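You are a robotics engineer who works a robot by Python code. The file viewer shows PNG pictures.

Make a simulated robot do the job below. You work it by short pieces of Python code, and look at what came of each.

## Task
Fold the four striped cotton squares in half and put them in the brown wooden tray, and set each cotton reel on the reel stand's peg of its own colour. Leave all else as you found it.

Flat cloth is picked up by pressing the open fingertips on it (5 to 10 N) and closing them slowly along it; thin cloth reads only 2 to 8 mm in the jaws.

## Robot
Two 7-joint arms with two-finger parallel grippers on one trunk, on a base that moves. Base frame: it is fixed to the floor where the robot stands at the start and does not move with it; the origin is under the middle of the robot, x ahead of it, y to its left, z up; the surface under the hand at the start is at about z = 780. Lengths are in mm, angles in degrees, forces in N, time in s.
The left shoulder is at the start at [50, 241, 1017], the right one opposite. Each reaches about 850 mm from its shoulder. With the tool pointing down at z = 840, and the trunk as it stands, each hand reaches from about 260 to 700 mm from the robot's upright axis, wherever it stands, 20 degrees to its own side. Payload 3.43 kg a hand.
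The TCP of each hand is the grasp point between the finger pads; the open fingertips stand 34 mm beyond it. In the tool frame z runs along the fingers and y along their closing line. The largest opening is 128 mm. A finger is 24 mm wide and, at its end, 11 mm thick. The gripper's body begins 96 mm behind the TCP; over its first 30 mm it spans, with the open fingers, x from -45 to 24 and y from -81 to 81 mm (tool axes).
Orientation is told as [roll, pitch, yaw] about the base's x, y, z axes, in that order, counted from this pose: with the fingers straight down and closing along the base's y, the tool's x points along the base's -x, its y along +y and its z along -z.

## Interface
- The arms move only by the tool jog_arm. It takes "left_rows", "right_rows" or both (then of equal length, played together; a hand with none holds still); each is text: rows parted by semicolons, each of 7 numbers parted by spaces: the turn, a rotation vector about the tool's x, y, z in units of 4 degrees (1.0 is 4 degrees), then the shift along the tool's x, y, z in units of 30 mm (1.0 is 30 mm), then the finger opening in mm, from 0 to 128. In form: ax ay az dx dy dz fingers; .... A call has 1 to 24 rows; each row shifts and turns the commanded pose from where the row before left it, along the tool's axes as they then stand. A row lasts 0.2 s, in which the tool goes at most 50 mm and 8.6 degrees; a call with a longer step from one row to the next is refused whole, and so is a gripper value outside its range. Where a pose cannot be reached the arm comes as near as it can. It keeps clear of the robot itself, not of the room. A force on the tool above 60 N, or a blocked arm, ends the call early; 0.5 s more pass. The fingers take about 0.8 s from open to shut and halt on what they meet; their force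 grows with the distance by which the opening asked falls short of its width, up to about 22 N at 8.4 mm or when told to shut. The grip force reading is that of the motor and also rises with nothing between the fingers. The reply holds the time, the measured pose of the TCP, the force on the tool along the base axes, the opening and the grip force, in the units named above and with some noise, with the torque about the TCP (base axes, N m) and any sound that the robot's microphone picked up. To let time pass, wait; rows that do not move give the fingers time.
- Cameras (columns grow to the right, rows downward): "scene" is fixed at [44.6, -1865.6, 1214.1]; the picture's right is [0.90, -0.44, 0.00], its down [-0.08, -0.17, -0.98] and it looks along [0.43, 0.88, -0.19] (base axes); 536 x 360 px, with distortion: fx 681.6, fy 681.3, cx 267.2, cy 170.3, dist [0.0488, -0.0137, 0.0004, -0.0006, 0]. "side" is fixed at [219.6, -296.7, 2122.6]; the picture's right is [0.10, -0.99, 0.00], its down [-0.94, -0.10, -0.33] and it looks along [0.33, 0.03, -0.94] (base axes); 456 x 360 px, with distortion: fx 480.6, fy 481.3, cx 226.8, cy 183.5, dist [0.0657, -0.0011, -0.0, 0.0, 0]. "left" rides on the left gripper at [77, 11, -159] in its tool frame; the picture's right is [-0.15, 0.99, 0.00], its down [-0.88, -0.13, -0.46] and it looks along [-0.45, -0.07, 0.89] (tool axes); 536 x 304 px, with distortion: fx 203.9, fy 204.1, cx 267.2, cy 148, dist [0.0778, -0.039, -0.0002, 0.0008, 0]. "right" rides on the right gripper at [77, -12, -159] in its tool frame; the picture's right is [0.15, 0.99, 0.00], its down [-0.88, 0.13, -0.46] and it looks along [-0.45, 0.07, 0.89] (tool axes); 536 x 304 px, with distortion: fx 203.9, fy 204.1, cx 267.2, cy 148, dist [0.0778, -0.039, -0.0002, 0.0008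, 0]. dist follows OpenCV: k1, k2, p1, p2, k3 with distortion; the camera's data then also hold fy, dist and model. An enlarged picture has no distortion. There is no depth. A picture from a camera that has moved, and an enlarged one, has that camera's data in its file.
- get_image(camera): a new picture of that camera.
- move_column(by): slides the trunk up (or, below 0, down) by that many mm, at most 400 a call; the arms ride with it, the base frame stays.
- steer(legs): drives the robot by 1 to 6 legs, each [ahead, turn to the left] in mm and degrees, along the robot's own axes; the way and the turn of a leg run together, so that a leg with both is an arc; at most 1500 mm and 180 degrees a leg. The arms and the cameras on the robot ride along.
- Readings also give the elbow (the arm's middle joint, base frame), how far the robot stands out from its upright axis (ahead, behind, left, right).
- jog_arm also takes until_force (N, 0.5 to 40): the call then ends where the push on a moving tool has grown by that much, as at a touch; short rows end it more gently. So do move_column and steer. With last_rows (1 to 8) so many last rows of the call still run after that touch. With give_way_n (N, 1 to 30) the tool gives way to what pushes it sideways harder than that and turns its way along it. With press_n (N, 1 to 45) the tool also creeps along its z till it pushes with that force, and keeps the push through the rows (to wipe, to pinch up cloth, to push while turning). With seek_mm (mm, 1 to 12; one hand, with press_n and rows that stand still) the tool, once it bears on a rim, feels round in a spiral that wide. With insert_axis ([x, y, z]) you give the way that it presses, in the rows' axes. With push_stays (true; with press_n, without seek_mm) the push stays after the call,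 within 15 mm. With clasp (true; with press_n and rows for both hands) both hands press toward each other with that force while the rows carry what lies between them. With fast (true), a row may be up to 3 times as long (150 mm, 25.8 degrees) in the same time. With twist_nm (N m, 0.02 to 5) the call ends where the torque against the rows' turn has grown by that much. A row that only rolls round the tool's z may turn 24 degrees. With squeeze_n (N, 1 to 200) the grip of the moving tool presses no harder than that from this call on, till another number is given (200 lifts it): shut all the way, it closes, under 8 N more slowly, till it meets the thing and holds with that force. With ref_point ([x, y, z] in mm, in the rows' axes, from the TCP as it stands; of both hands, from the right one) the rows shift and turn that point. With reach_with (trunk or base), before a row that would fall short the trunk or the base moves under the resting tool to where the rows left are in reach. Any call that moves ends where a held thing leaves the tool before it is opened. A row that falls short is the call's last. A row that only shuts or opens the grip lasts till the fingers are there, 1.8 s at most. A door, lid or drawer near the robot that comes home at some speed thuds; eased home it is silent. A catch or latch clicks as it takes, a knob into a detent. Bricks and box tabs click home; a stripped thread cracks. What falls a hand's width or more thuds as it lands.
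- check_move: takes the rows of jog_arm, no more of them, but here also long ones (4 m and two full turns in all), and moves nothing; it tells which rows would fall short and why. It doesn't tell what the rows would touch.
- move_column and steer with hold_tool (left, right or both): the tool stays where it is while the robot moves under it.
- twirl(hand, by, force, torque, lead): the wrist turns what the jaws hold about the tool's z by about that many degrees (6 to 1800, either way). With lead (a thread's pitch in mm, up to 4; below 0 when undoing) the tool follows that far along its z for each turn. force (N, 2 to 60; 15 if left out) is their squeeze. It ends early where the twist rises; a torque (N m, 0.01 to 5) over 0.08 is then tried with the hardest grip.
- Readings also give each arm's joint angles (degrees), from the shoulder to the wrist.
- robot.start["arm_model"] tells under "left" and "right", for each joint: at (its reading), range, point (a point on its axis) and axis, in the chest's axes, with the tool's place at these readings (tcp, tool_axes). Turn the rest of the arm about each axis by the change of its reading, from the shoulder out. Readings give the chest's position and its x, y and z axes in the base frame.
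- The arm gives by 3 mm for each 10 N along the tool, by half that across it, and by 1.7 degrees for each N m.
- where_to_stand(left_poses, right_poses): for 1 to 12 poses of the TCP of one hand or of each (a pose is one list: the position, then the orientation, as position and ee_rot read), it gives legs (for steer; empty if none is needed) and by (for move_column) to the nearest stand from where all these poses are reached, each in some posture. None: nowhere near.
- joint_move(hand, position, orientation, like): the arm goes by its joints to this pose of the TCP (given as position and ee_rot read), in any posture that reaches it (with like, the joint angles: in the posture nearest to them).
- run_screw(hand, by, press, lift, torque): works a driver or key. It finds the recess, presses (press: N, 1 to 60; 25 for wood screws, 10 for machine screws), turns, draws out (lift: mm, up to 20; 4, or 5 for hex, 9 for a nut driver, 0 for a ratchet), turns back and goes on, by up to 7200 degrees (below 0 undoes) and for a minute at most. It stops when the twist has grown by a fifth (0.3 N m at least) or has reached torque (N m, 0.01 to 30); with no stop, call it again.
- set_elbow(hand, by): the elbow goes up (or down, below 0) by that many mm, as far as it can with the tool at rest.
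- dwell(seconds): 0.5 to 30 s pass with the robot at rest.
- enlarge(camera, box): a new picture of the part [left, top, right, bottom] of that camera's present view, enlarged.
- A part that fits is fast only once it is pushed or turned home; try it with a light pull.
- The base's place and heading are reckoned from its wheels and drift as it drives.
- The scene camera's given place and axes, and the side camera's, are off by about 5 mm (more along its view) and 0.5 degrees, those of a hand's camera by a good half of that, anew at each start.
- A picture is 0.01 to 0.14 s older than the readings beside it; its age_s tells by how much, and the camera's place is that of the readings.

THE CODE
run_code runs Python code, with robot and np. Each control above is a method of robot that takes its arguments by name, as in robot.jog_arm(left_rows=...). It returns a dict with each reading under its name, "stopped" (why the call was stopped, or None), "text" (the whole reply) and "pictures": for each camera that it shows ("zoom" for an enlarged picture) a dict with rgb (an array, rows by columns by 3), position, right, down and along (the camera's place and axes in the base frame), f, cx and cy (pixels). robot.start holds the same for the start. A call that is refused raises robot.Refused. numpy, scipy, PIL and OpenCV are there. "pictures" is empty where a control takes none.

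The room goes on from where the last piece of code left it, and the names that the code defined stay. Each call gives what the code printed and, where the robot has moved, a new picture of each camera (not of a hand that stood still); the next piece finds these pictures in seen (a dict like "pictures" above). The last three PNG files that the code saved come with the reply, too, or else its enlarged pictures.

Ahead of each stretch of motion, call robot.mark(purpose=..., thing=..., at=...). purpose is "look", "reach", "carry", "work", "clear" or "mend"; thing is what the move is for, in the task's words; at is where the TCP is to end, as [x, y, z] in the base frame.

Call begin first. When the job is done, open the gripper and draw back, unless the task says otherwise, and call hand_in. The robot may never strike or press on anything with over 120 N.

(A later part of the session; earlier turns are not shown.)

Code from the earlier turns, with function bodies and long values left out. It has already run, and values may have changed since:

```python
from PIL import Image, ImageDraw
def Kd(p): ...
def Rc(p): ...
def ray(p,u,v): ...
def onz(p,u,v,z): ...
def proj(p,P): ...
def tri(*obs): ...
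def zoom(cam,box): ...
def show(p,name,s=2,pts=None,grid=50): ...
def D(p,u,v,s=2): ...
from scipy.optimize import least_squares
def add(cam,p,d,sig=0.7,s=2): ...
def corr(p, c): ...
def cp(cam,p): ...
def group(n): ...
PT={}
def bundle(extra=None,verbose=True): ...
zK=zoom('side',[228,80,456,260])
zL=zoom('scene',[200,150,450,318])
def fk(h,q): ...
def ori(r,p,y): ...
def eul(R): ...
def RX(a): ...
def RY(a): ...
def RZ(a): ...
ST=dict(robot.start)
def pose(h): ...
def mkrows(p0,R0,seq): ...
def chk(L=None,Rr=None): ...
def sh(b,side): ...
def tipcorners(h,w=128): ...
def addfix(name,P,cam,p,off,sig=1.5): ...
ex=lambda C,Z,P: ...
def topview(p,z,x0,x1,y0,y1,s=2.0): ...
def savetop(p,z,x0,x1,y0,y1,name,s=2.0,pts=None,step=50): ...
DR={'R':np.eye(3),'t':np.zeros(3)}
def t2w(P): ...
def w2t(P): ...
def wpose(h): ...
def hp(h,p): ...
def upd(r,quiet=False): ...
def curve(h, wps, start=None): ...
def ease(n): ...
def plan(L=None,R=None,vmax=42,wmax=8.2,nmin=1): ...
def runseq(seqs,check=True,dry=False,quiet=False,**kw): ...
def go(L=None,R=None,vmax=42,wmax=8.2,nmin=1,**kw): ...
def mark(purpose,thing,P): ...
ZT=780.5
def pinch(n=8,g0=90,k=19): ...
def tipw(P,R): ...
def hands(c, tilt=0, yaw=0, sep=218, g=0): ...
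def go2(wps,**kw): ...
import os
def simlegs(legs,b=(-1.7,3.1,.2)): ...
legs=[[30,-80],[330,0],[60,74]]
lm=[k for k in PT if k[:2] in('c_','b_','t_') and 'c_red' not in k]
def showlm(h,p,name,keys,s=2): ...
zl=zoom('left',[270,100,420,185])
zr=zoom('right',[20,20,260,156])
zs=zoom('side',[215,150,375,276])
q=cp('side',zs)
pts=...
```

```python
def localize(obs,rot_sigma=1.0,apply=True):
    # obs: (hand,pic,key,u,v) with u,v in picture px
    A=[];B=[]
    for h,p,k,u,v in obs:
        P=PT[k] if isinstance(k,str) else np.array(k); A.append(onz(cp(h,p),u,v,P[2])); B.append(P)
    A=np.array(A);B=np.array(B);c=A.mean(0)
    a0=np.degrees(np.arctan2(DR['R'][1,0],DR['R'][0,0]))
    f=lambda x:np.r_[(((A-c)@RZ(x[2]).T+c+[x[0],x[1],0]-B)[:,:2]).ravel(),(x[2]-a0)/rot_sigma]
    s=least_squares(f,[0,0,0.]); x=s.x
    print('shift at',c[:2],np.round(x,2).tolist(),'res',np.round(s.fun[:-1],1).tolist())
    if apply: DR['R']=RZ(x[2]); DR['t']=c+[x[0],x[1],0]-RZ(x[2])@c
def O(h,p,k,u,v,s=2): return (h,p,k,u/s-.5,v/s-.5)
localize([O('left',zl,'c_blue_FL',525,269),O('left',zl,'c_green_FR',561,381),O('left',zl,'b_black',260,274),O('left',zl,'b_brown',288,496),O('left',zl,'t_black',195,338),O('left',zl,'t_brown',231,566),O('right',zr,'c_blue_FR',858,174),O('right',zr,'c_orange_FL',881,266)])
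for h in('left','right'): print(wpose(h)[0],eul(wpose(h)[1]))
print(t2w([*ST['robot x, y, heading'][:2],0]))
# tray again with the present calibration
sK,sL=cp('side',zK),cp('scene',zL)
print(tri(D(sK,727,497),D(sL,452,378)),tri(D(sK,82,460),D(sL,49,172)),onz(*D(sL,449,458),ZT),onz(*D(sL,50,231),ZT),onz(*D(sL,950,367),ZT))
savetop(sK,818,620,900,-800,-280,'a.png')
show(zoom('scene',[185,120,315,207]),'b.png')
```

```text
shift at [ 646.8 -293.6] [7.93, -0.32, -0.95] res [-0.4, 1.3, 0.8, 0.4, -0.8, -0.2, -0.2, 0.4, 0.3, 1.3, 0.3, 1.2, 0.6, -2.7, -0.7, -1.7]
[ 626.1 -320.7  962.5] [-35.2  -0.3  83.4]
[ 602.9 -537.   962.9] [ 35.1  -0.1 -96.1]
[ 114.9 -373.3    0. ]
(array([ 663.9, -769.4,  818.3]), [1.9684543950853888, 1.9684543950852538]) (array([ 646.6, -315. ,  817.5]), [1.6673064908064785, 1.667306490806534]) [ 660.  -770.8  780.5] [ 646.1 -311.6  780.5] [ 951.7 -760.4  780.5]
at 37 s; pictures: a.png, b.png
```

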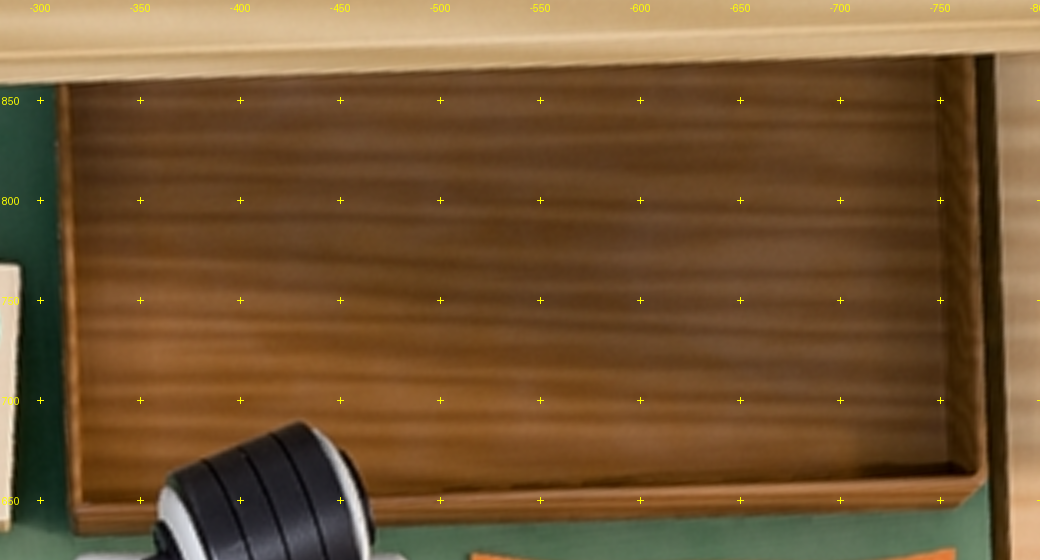

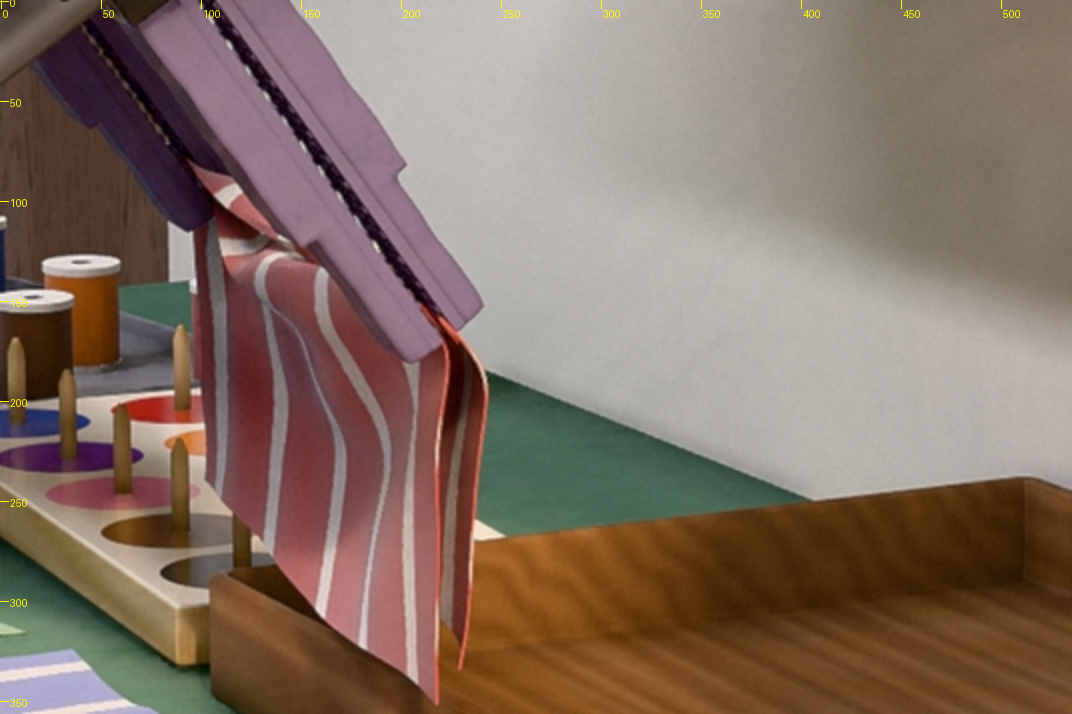

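```python
TY=1.9; TC=np.array([798.5,-539,0])
def trayp(u,v,z): return TC+RZ(TY)@np.array([u,v,0])+[0,0,z]
V0=69
mark('carry','red striped cotton square',hands(trayp(-78,V0,805),36,TY)[0][0])
w=[(.14,trayp(-110,V0+18,946),37,-3),(.40,trayp(15,V0,934),42,TY),(.47,trayp(27,V0,918),42,TY),(.56,trayp(21,V0,895),42,TY),(.66,trayp(2,V0,876),41,TY),(.78,trayp(-28,V0,848),39,TY),(.9,trayp(-56,V0,822),37,TY),(1,trayp(-78,V0,806),36,TY)]
go2(w,vmax=30,nmin=23)
show(zoom('scene',[200,150,370,264]),'a.png')
```

```text
t 42.2 stopped: None
  left [ 695.2 -363.9  833.3] [-36.   -0.2  91.8] F [-0.2, 0.5, -0.4] w 2.7 22.1 q [114.7, 16.2, -118.9, 98.2, -107.1, 65.8, 5.9] el [468.0, -103.0, 1134.0]
  right [ 701.7 -582.1  832.7] [ 36.1   0.1 -88.3] F [2.7, 2.6, 1.4] w 2.7 22.5 q [116.7, 31.6, -124.6, 99.8, -105.9, 48.7, -21.0] el [371.0, -797.0, 1129.0]
   left joints allow a turn about the tool's z of [180.0, -200.0]
   right joints allow a turn about the tool's z of [200.0, -150.0]
  base [108.5, -381.9, -5.5] chest [111.2, -381.0, 1016.8]
at 42 s; pictures: scene, right, left, side, a.png
```

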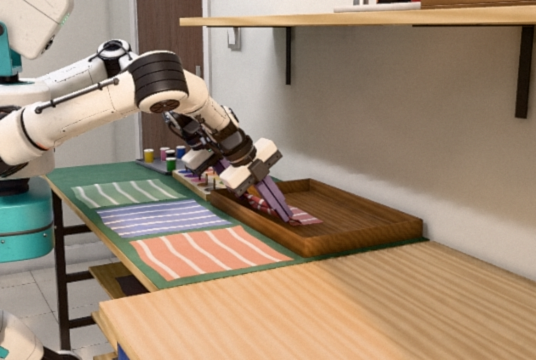

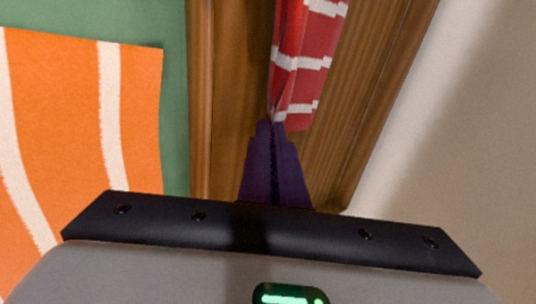

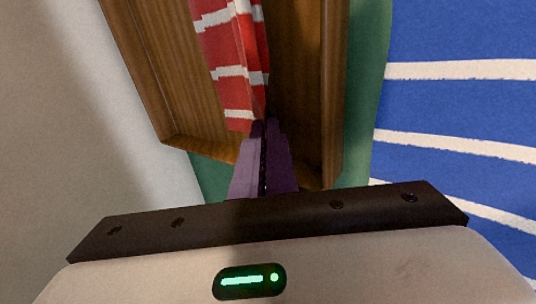

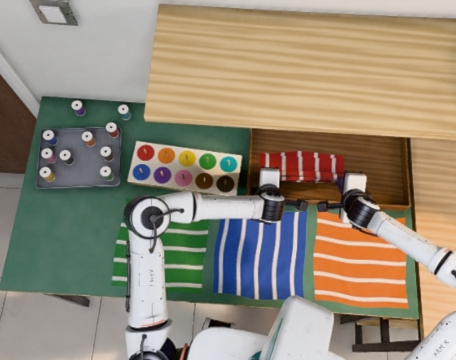

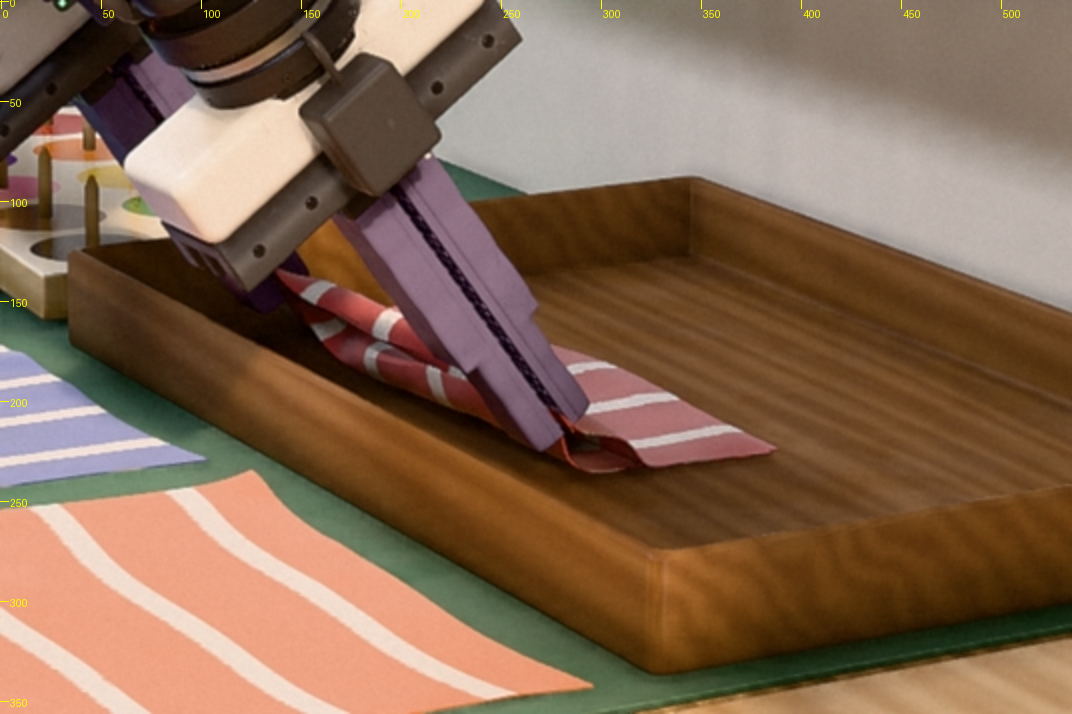

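```python
def release(tilt,g=26,back=70):
    seq={}
    for h in('left','right'):
        p,R=wpose(h); z=R[:,2]
        seq[h]=[(p,R,14),(p,R,g),(p,R,g),(p-6*z,R,g),(p-18*z,R,g),(p-35*z,R,g),(p-55*z+[0,0,5],R,g),(p-back*z+[0,0,12],R,g)]
    return seq
s=release(36); mark('clear','red striped cotton square',s['left'][-1][0]); runseq(s)
show(zoom('scene',[200,150,370,264]),'a.png'); zt=zoom('side',[240,115,380,225]); savetop(cp('side',zt),786,640,900,-680,-300,'b.png',s=3)
```

```text
t 44.7 stopped: None
  left [ 653.7 -364.9  901.8] [-36.   -0.2  91.8] F [-0.3, 0.9, -0.3] w 25.8 0.0 q [122.7, 18.6, -113.0, 105.1, -99.6, 72.8, 5.5] el [447.0, -89.0, 1173.0]
  right [ 660.7 -583.7  900.8] [ 36.1   0.2 -88.4] F [-0.8, 2.5, -0.8] w 25.8 0.1 q [126.7, 36.7, -122.0, 108.4, -98.7, 55.3, -23.0] el [335.0, -817.0, 1164.0]
   left joints allow a turn about the tool's z of [170.0, -170.0]
   right joints allow a turn about the tool's z of [200.0, -150.0]
  base [108.5, -381.9, -5.5] chest [111.3, -381.0, 1017.6]
at 45 s; pictures: scene, right, left, side, a.png, b.png
```

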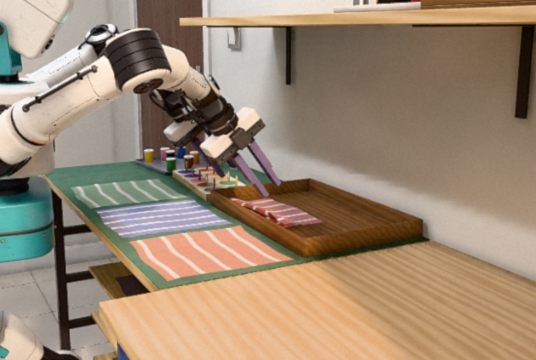

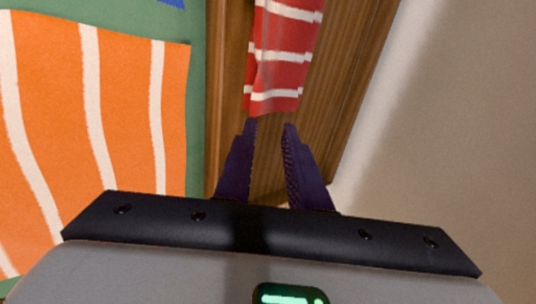

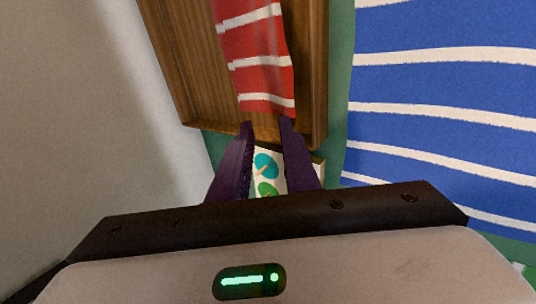

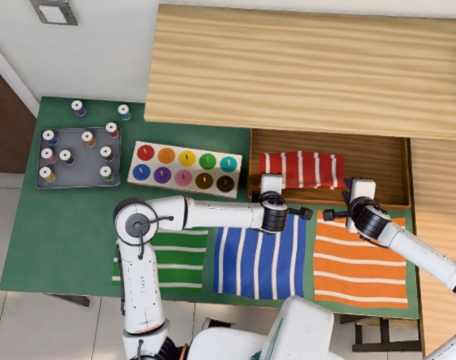

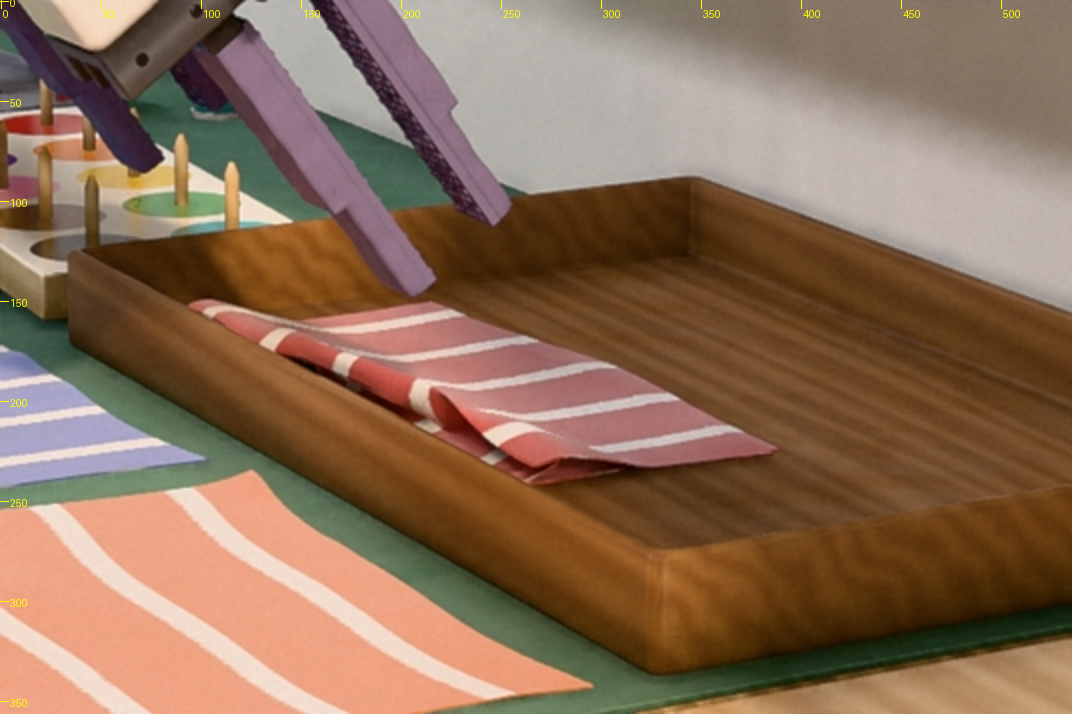

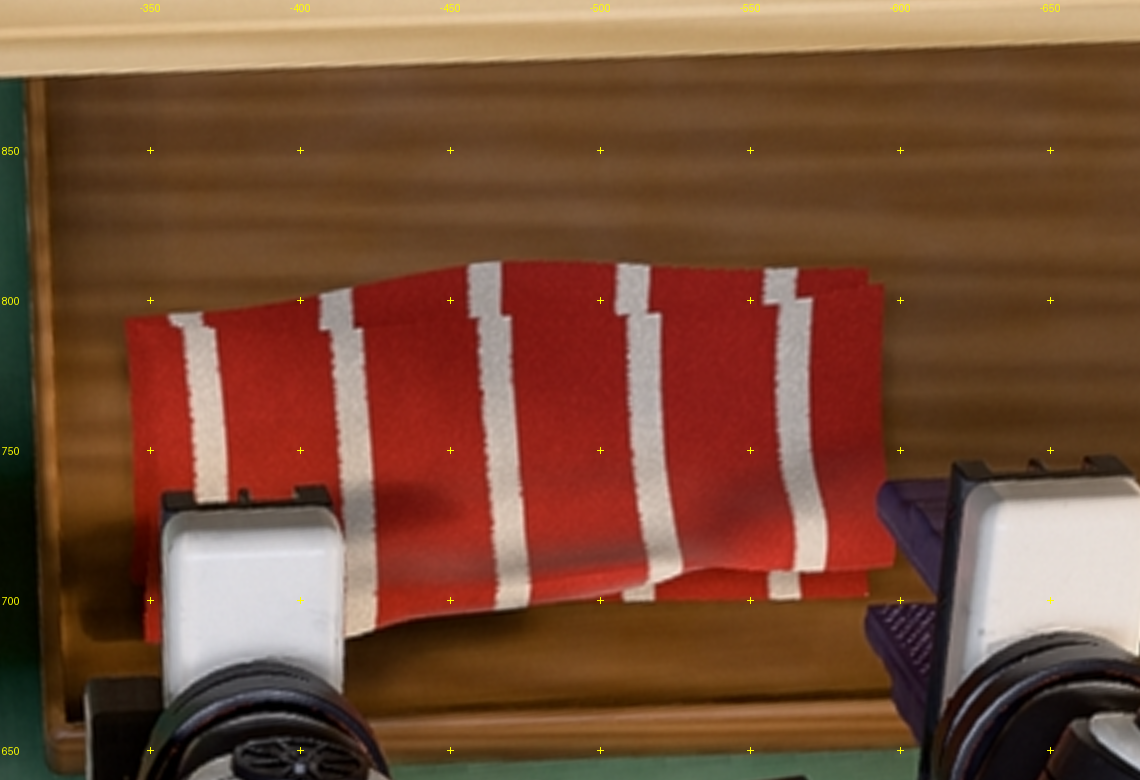

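```python
cb=np.array([499.8,-367,0]); yb=0.9
mark('reach','blue striped cotton square',hands([*cb[:2],788],0,yb)[0][0])
go2([(.45,[585,-420,868],18,yb,218,50),(.8,[505,-369,822],2,yb,218,64),(1,[*cb[:2],788],0,yb,218,64)],vmax=38,wmax=7)
def clothcheck(x0,x1,yl,yr,name='a.png'):
    Lp,Rp=hp('left',seen['left']),hp('right',seen['right'])
    savetop(Lp,781,x0,x1,yl-110,yl+50,'t1.png',pts=[wpose('left')[0]],s=2); savetop(Rp,781,x0,x1,yr-50,yr+110,'t2.png',pts=[wpose('right')[0]],s=2)
    Image.fromarray(np.hstack([np.array(Image.open('t1.png')),np.array(Image.open('t2.png'))])).resize((960,int(3*(x1-x0))),Image.BICUBIC).save(name); os.remove('t1.png'); os.remove('t2.png')
clothcheck(350,650,-258,-476)
```

```text
t 47.4 stopped: None
  left [ 498.1 -259.   821.5] [ 0.   0.1 90.9] F [0.0, 0.0, 0.9] w 62.4 0.1 q [117.9, 41.5, -113.1, 122.4, -74.3, 76.0, -8.0] el [421.0, 24.0, 1124.0]
  right [ 500.8 -476.6  822.6] [  0.1  -0.3 -88.8] F [-0.5, -0.5, 1.1] w 62.6 0.1 q [119.7, 20.5, -115.3, 108.4, -66.8, 69.7, -20.2] el [390.0, -742.0, 1156.0]
   left joints allow a turn about the tool's z of [160.0, -190.0]
   right joints allow a turn about the tool's z of [220.0, -150.0]
  base [108.5, -381.9, -5.5] chest [111.0, -381.0, 1016.8]
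at 47 s; pictures: scene, right, left, side, a.png
```

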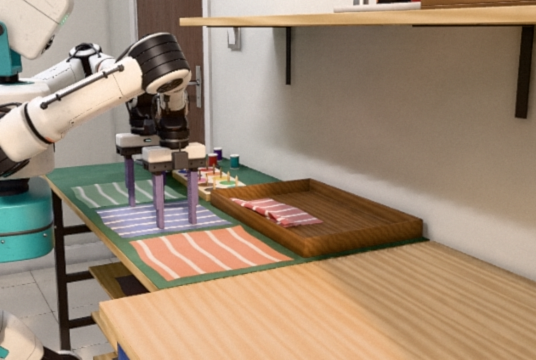

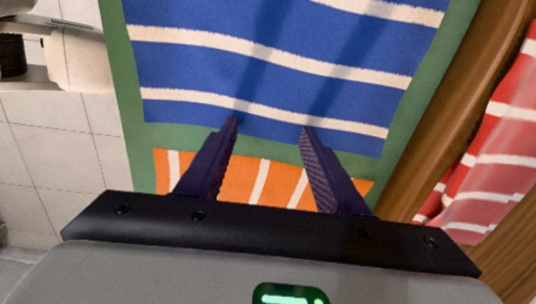

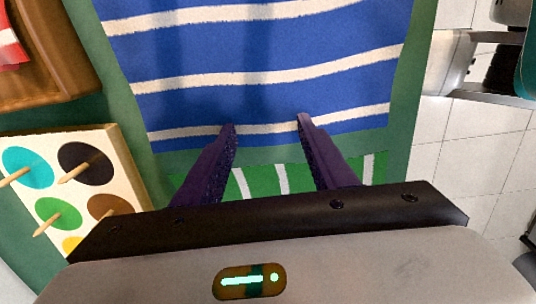

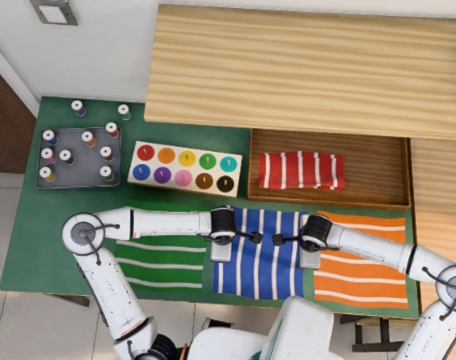

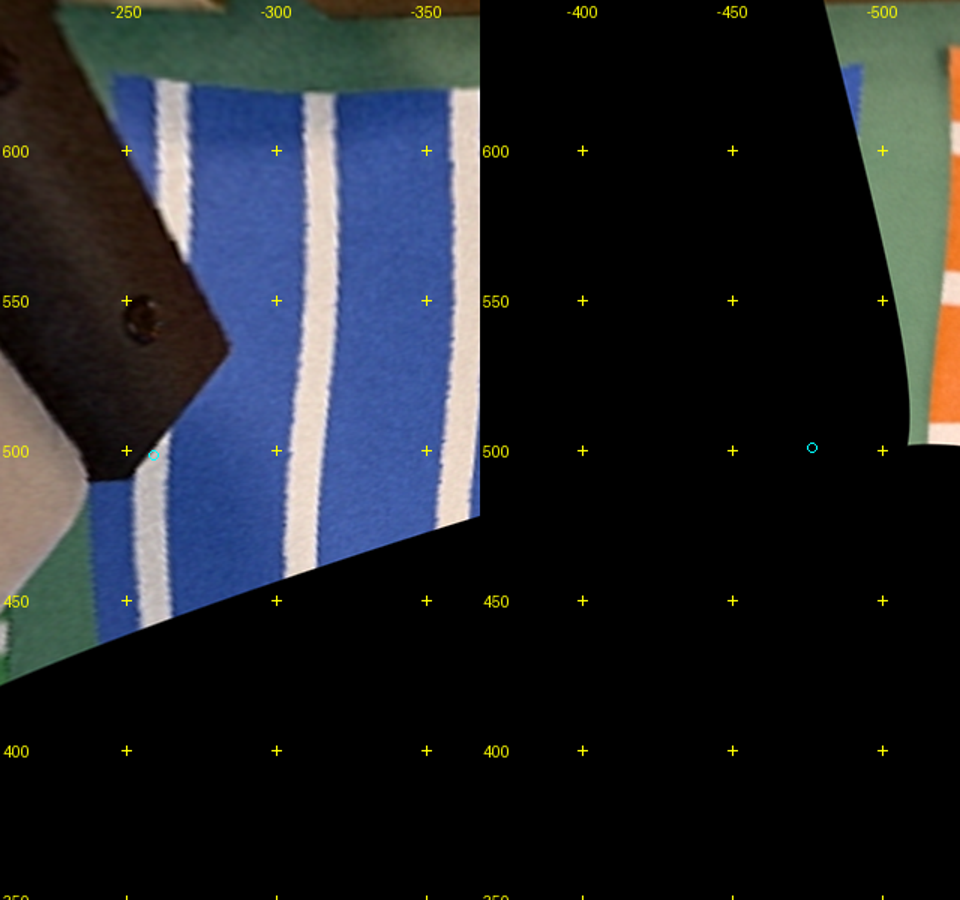

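```python
def pic(c): return robot.get_image(camera=c)['pictures'][c]
def clothcheck(x0,x1,yl,yr,name='a.png'):
    Lp,Rp=hp('left',pic('left')),hp('right',pic('right'))
    savetop(Lp,781,x0,x1,yl-110,yl+50,'t1.png',pts=[wpose('left')[0]],s=2); savetop(Rp,781,x0,x1,yr-50,yr+110,'t2.png',pts=[wpose('right')[0]],s=2)
    Image.fromarray(np.hstack([np.array(Image.open('t1.png')),np.array(Image.open('t2.png'))])).resize((960,int(3*(x1-x0))),Image.BICUBIC).save(name); os.remove('t1.png'); os.remove('t2.png')
clothcheck(350,650,-258,-476)
```

```text
at 47 s; pictures: a.png
```

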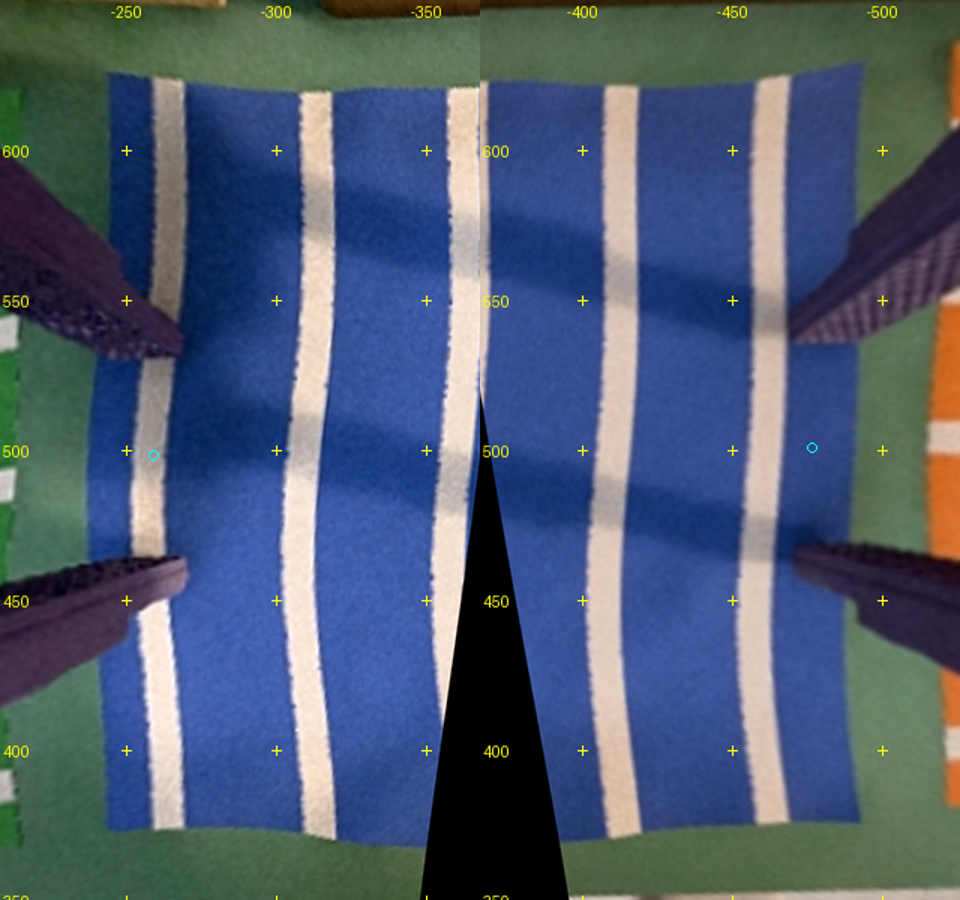

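```python
mark('work','blue striped cotton square',hands([*cb[:2],781],0,yb)[0][0])
r=pinch(8,64,14)
clothcheck(350,650,-258,-476); show(zoom('scene',[100,180,240,274]),'b.png')
```

```text
t 56.3 stopped: None
  left [ 496.9 -259.9  815.5] [-0.1  0.1 90.8] F [-2.4, 0.6, 7.9] w 6.2 3.7 q [116.9, 41.3, -113.3, 122.6, -75.4, 75.5, -7.4] el [423.0, 23.0, 1121.0]
  right [ 500.5 -476.6  815.1] [  0.2  -0.1 -88.7] F [-0.4, -0.4, 8.4] w 2.5 3.0 q [118.6, 20.5, -115.6, 108.7, -68.0, 69.0, -19.9] el [392.0, -742.0, 1151.0]
   left_mean force [-1.42, 0.26, 7.44]
   right_mean force [-0.37, -0.31, 7.12]
   left joints allow a turn about the tool's z of [160.0, -190.0]
   right joints allow a turn about the tool's z of [220.0, -150.0]
  base [108.5, -381.9, -5.5] chest [110.3, -381.0, 1016.8]
at 56 s; pictures: scene, right, left, side, a.png, b.png
```

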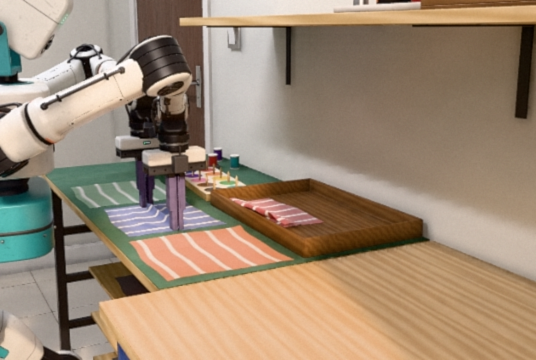

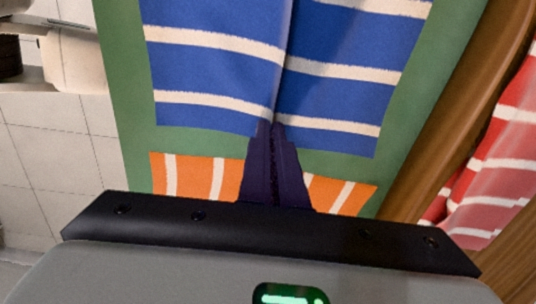

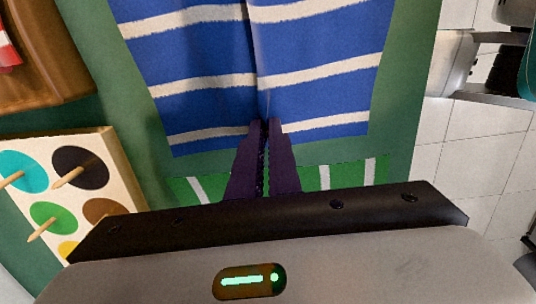

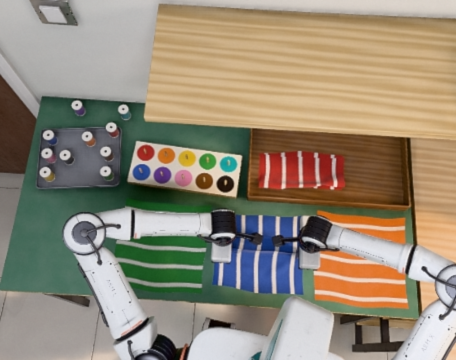

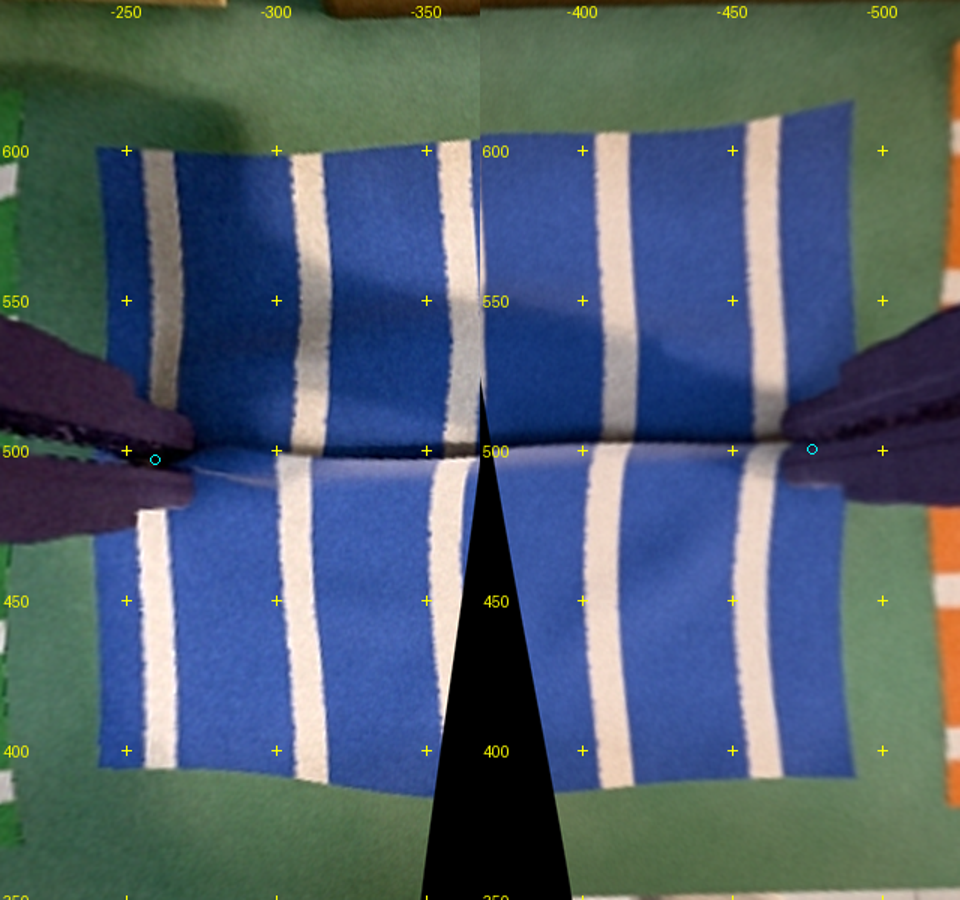

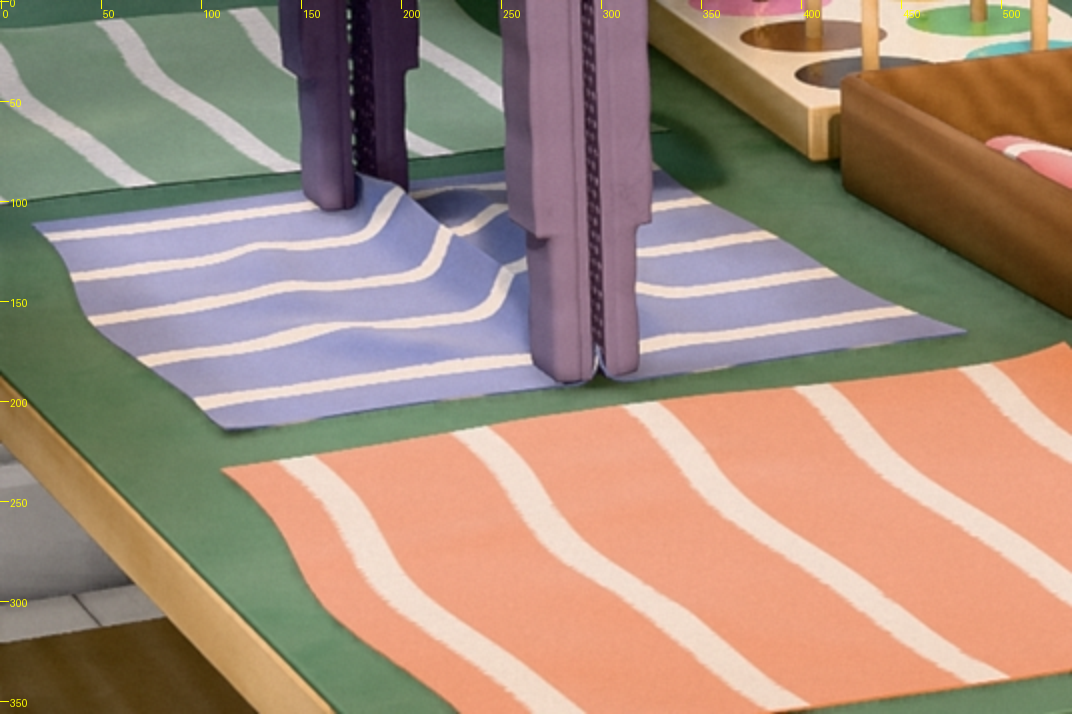

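```python
def lift(c,yaw,to,tilt=25,yaw2=None):
    yaw2=yaw if yaw2 is None else yaw2
    w=[(.12,[c[0],c[1],782.5],0,yaw),(.33,[c[0],c[1],810],0,yaw),(.68,[c[0]+.15*(to[0]-c[0]),c[1]+.1*(to[1]-c[1]),885],tilt*.45,yaw),(1,to,tilt,yaw2)]
    return go2(w,vmax=22,nmin=12)
mark('work','blue striped cotton square',hands([545,-375,948],28,yb)[0][0])
lift([498.7,-368],yb,[545,-375,948],28)
show(zoom('scene',[120,105,270,206]),'a.png')
```

```text
t 59.4 stopped: None
  left [ 528.2 -265.   974.9] [-27.8   0.2  91.3] F [-1.6, 0.1, -1.3] w 2.1 21.6 q [136.7, 41.5, -102.5, 127.3, -78.8, 85.1, 0.5] el [372.0, 28.0, 1193.0]
  right [ 532.4 -484.5  975.4] [ 27.8   0.  -89.4] F [-1.4, 1.7, 0.0] w 2.4 2.1 q [138.8, 27.4, -107.7, 117.0, -76.0, 71.8, -11.5] el [317.0, -769.0, 1228.0]
   left joints allow a turn about the tool's z of [170.0, -180.0]
   right joints allow a turn about the tool's z of [200.0, -160.0]
  base [108.5, -381.9, -5.5] chest [111.1, -381.0, 1017.9]
at 60 s; pictures: scene, right, left, side, a.png
```

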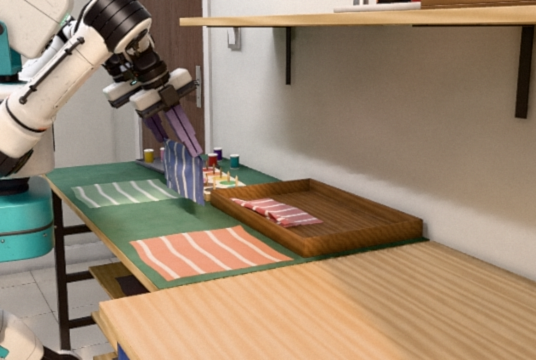

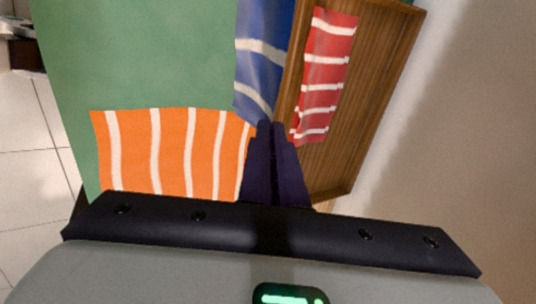

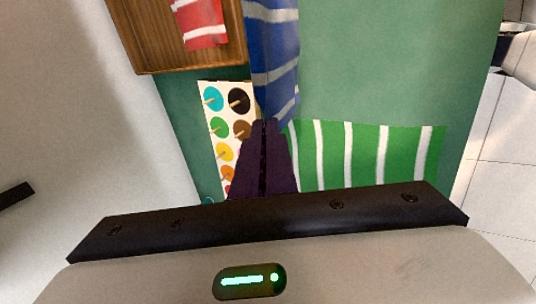

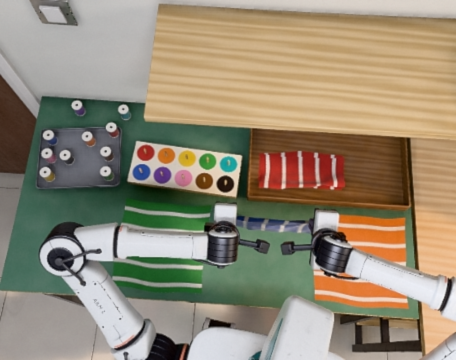

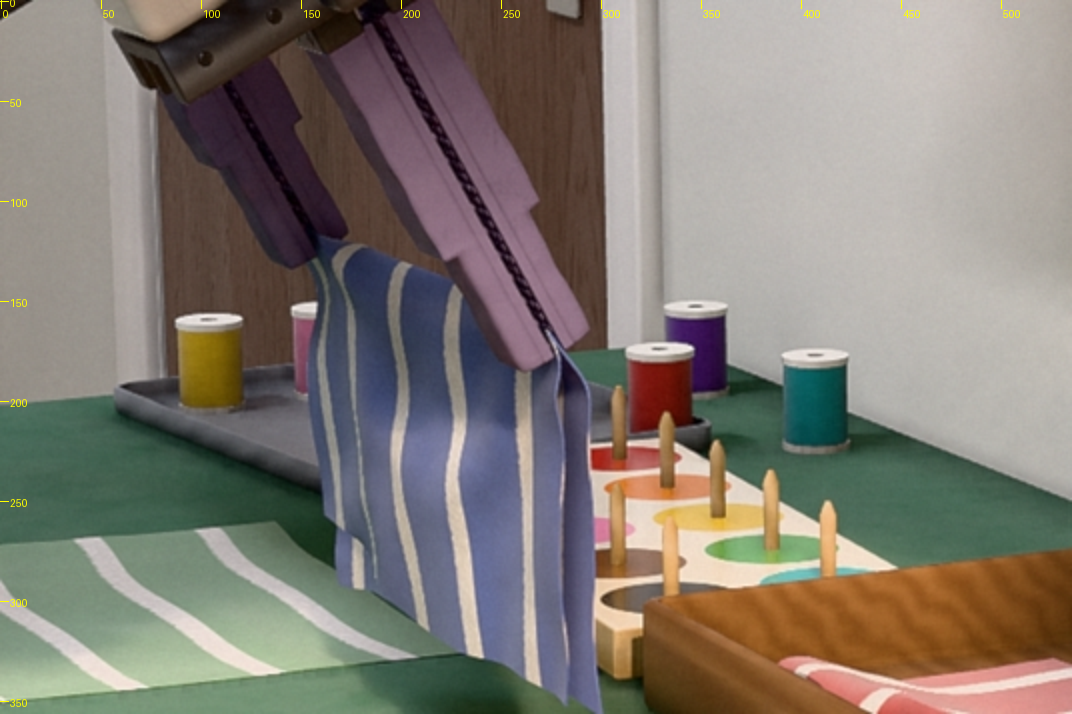

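```python
show(zoom('scene',[140,128,230,210]),'a.png'); show(zoom('left',[200,20,400,150]),'b.png'); show(zoom('side',[222,195,322,255]),'c.png')
```

```text
at 60 s; pictures: a.png, b.png, c.png
```

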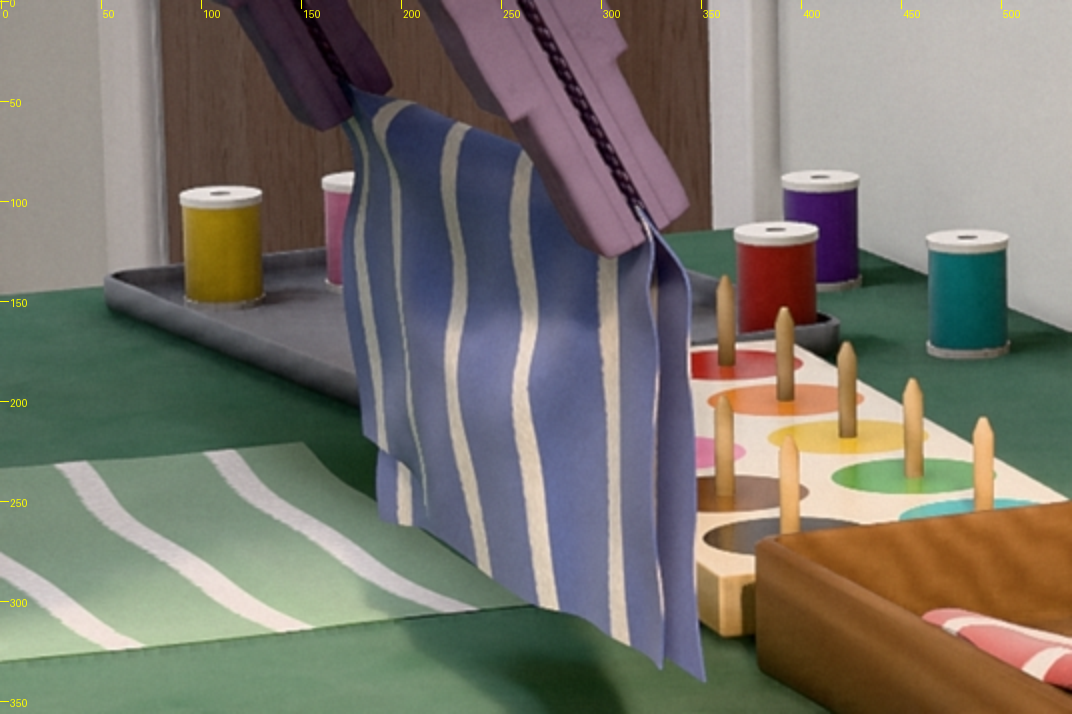

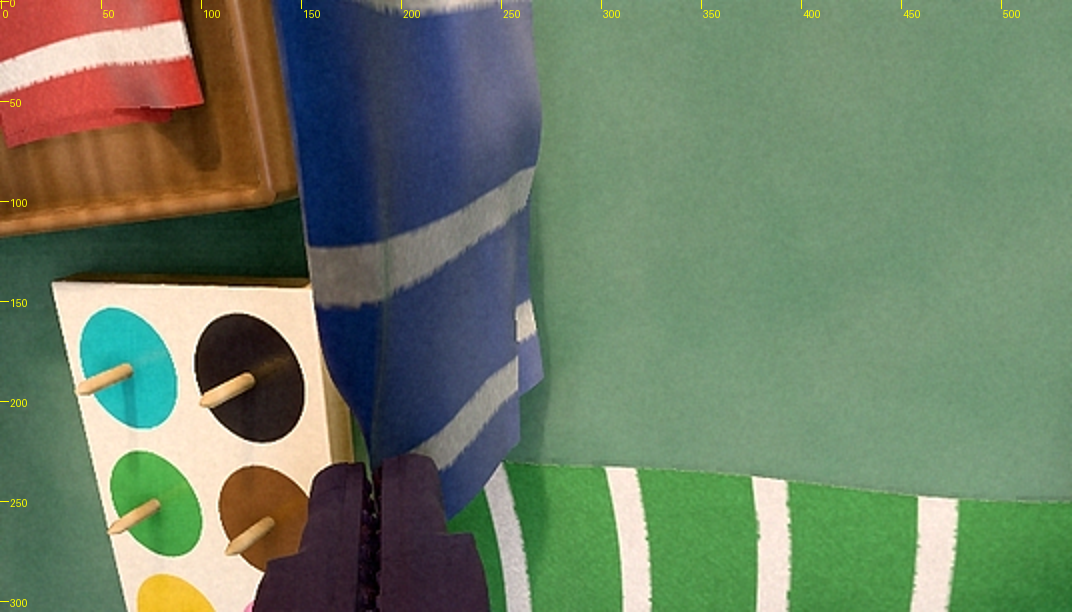

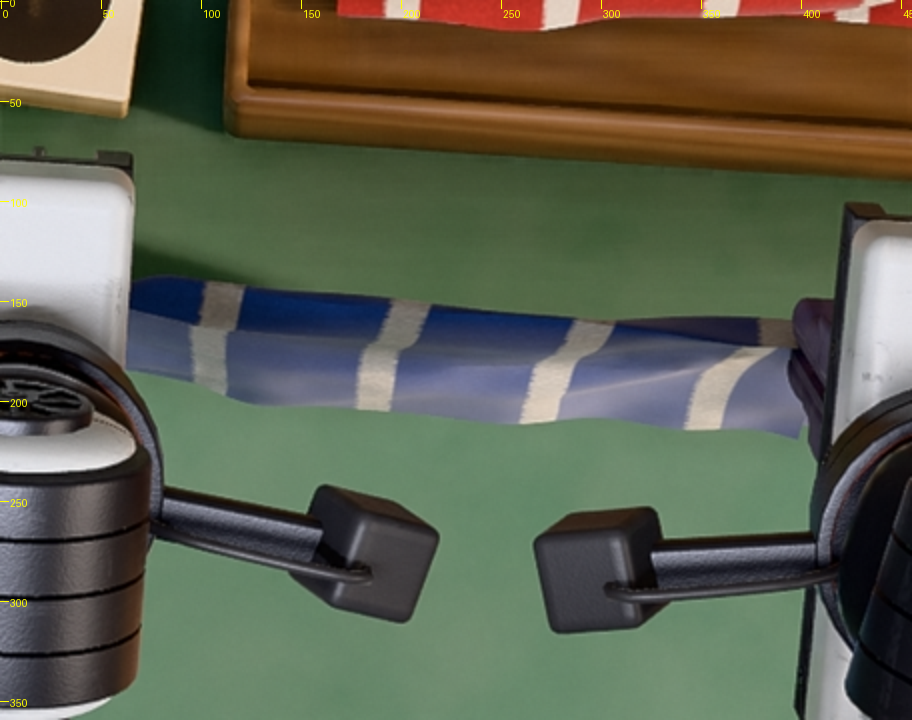

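```python
def laypath(u0,v,L,zf,tilts=(55,40)):
    # u0: touch-down point of the free edges; L: hanging length; zf: floor height
    a,b=tilts; f=lambda k:a+(b-a)*k
    return [(trayp(u0+4,v,zf+L+20),f(0),TY),(trayp(u0,v,zf+L+4),f(.05),TY),(trayp(u0-.17*L,v,zf+.87*L),f(.25),TY),(trayp(u0-.44*L,v,zf+.61*L),f(.55),TY),(trayp(u0-.70*L,v,zf+.37*L),f(.8),TY),(trayp(u0-.90*L,v,zf+23),b,TY)]
def timed(pts,weights=None):
    c=(wpose('left')[0]+wpose('right')[0])/2+34*wpose('left')[1][:,2]
    P=np.array([c]+[np.array(p[0],float) for p in pts]); d=np.linalg.norm(np.diff(P,axis=0),axis=1)
    if weights is not None: d=d*np.array(weights)
    t=np.cumsum(d)/d.sum(); t[-1]=1
    return [(ti,*p) for ti,p in zip(t,pts)]
pts=[(trayp(-170,125,957),36,TY),(trayp(-40,80,956),48,TY),(trayp(95,69,942),55,TY)]+laypath(116,69,115,784)
w=timed(pts,[1,1,1.1,2,2,1.8,1.7,1.7,1.8])
go2(w,vmax=40,dry=True)
mark('carry','blue striped cotton square',hands(*pts[-1])[0][0])
go2(w,vmax=40,nmin=24)
show(zoom('scene',[220,150,390,264]),'a.png')
```

```text
CHECK 20 every row is in reach
t 64.9 stopped: None
  left [ 783.4 -362.6  833.4] [-39.9  -0.1  91.8] F [0.5, 0.5, 0.1] w 2.1 22.2 q [107.5, 13.7, -116.9, 79.6, -110.3, 61.4, -6.0] el [482.0, -118.0, 1100.0]
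  right [ 789.7 -579.3  832. ] [ 39.8   0.  -88.4] F [0.8, 3.5, 2.5] w 2.4 2.3 q [108.6, 23.1, -121.2, 78.0, -102.1, 44.1, -32.2] el [406.0, -758.0, 1100.0]
   left joints allow a turn about the tool's z of [170.0, -210.0]
   right joints allow a turn about the tool's z of [210.0, -140.0]
  base [108.5, -381.9, -5.5] chest [111.0, -381.0, 1016.7]
at 65 s; pictures: scene, right, left, side, a.png
```

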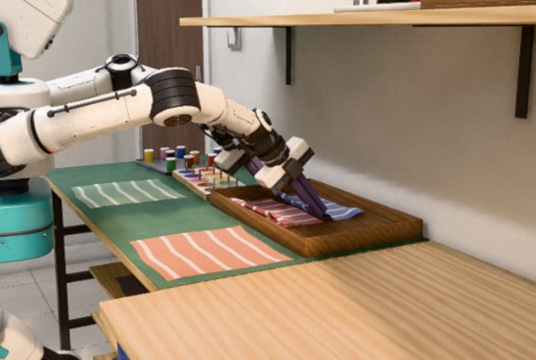

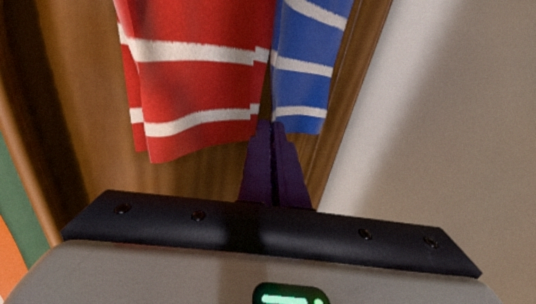

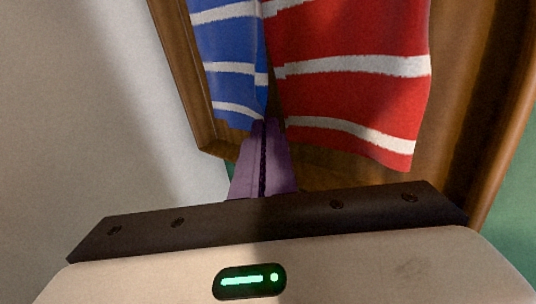

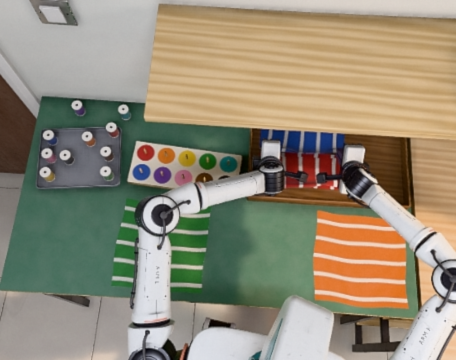

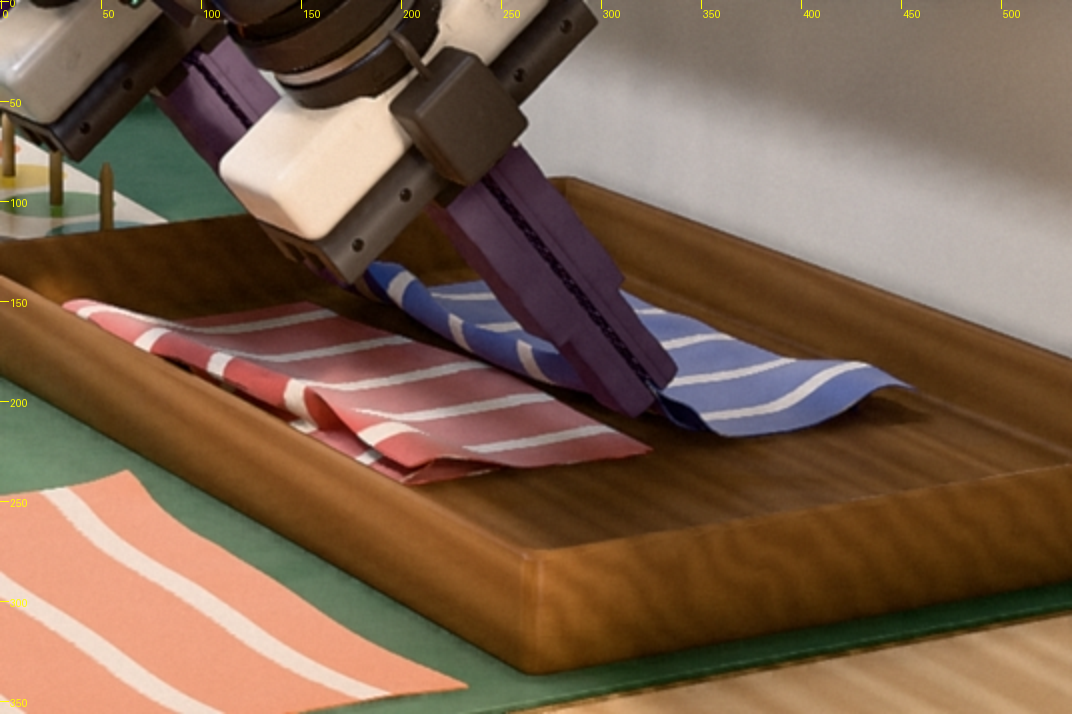

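```python
show(zoom('scene',[300,185,390,245]),'a.png'); show(zoom('right',[250,0,400,150]),'b.png'); show(zoom('left',[150,0,300,150]),'c.png')
```

```text
at 65 s; pictures: a.png, b.png, c.png
```

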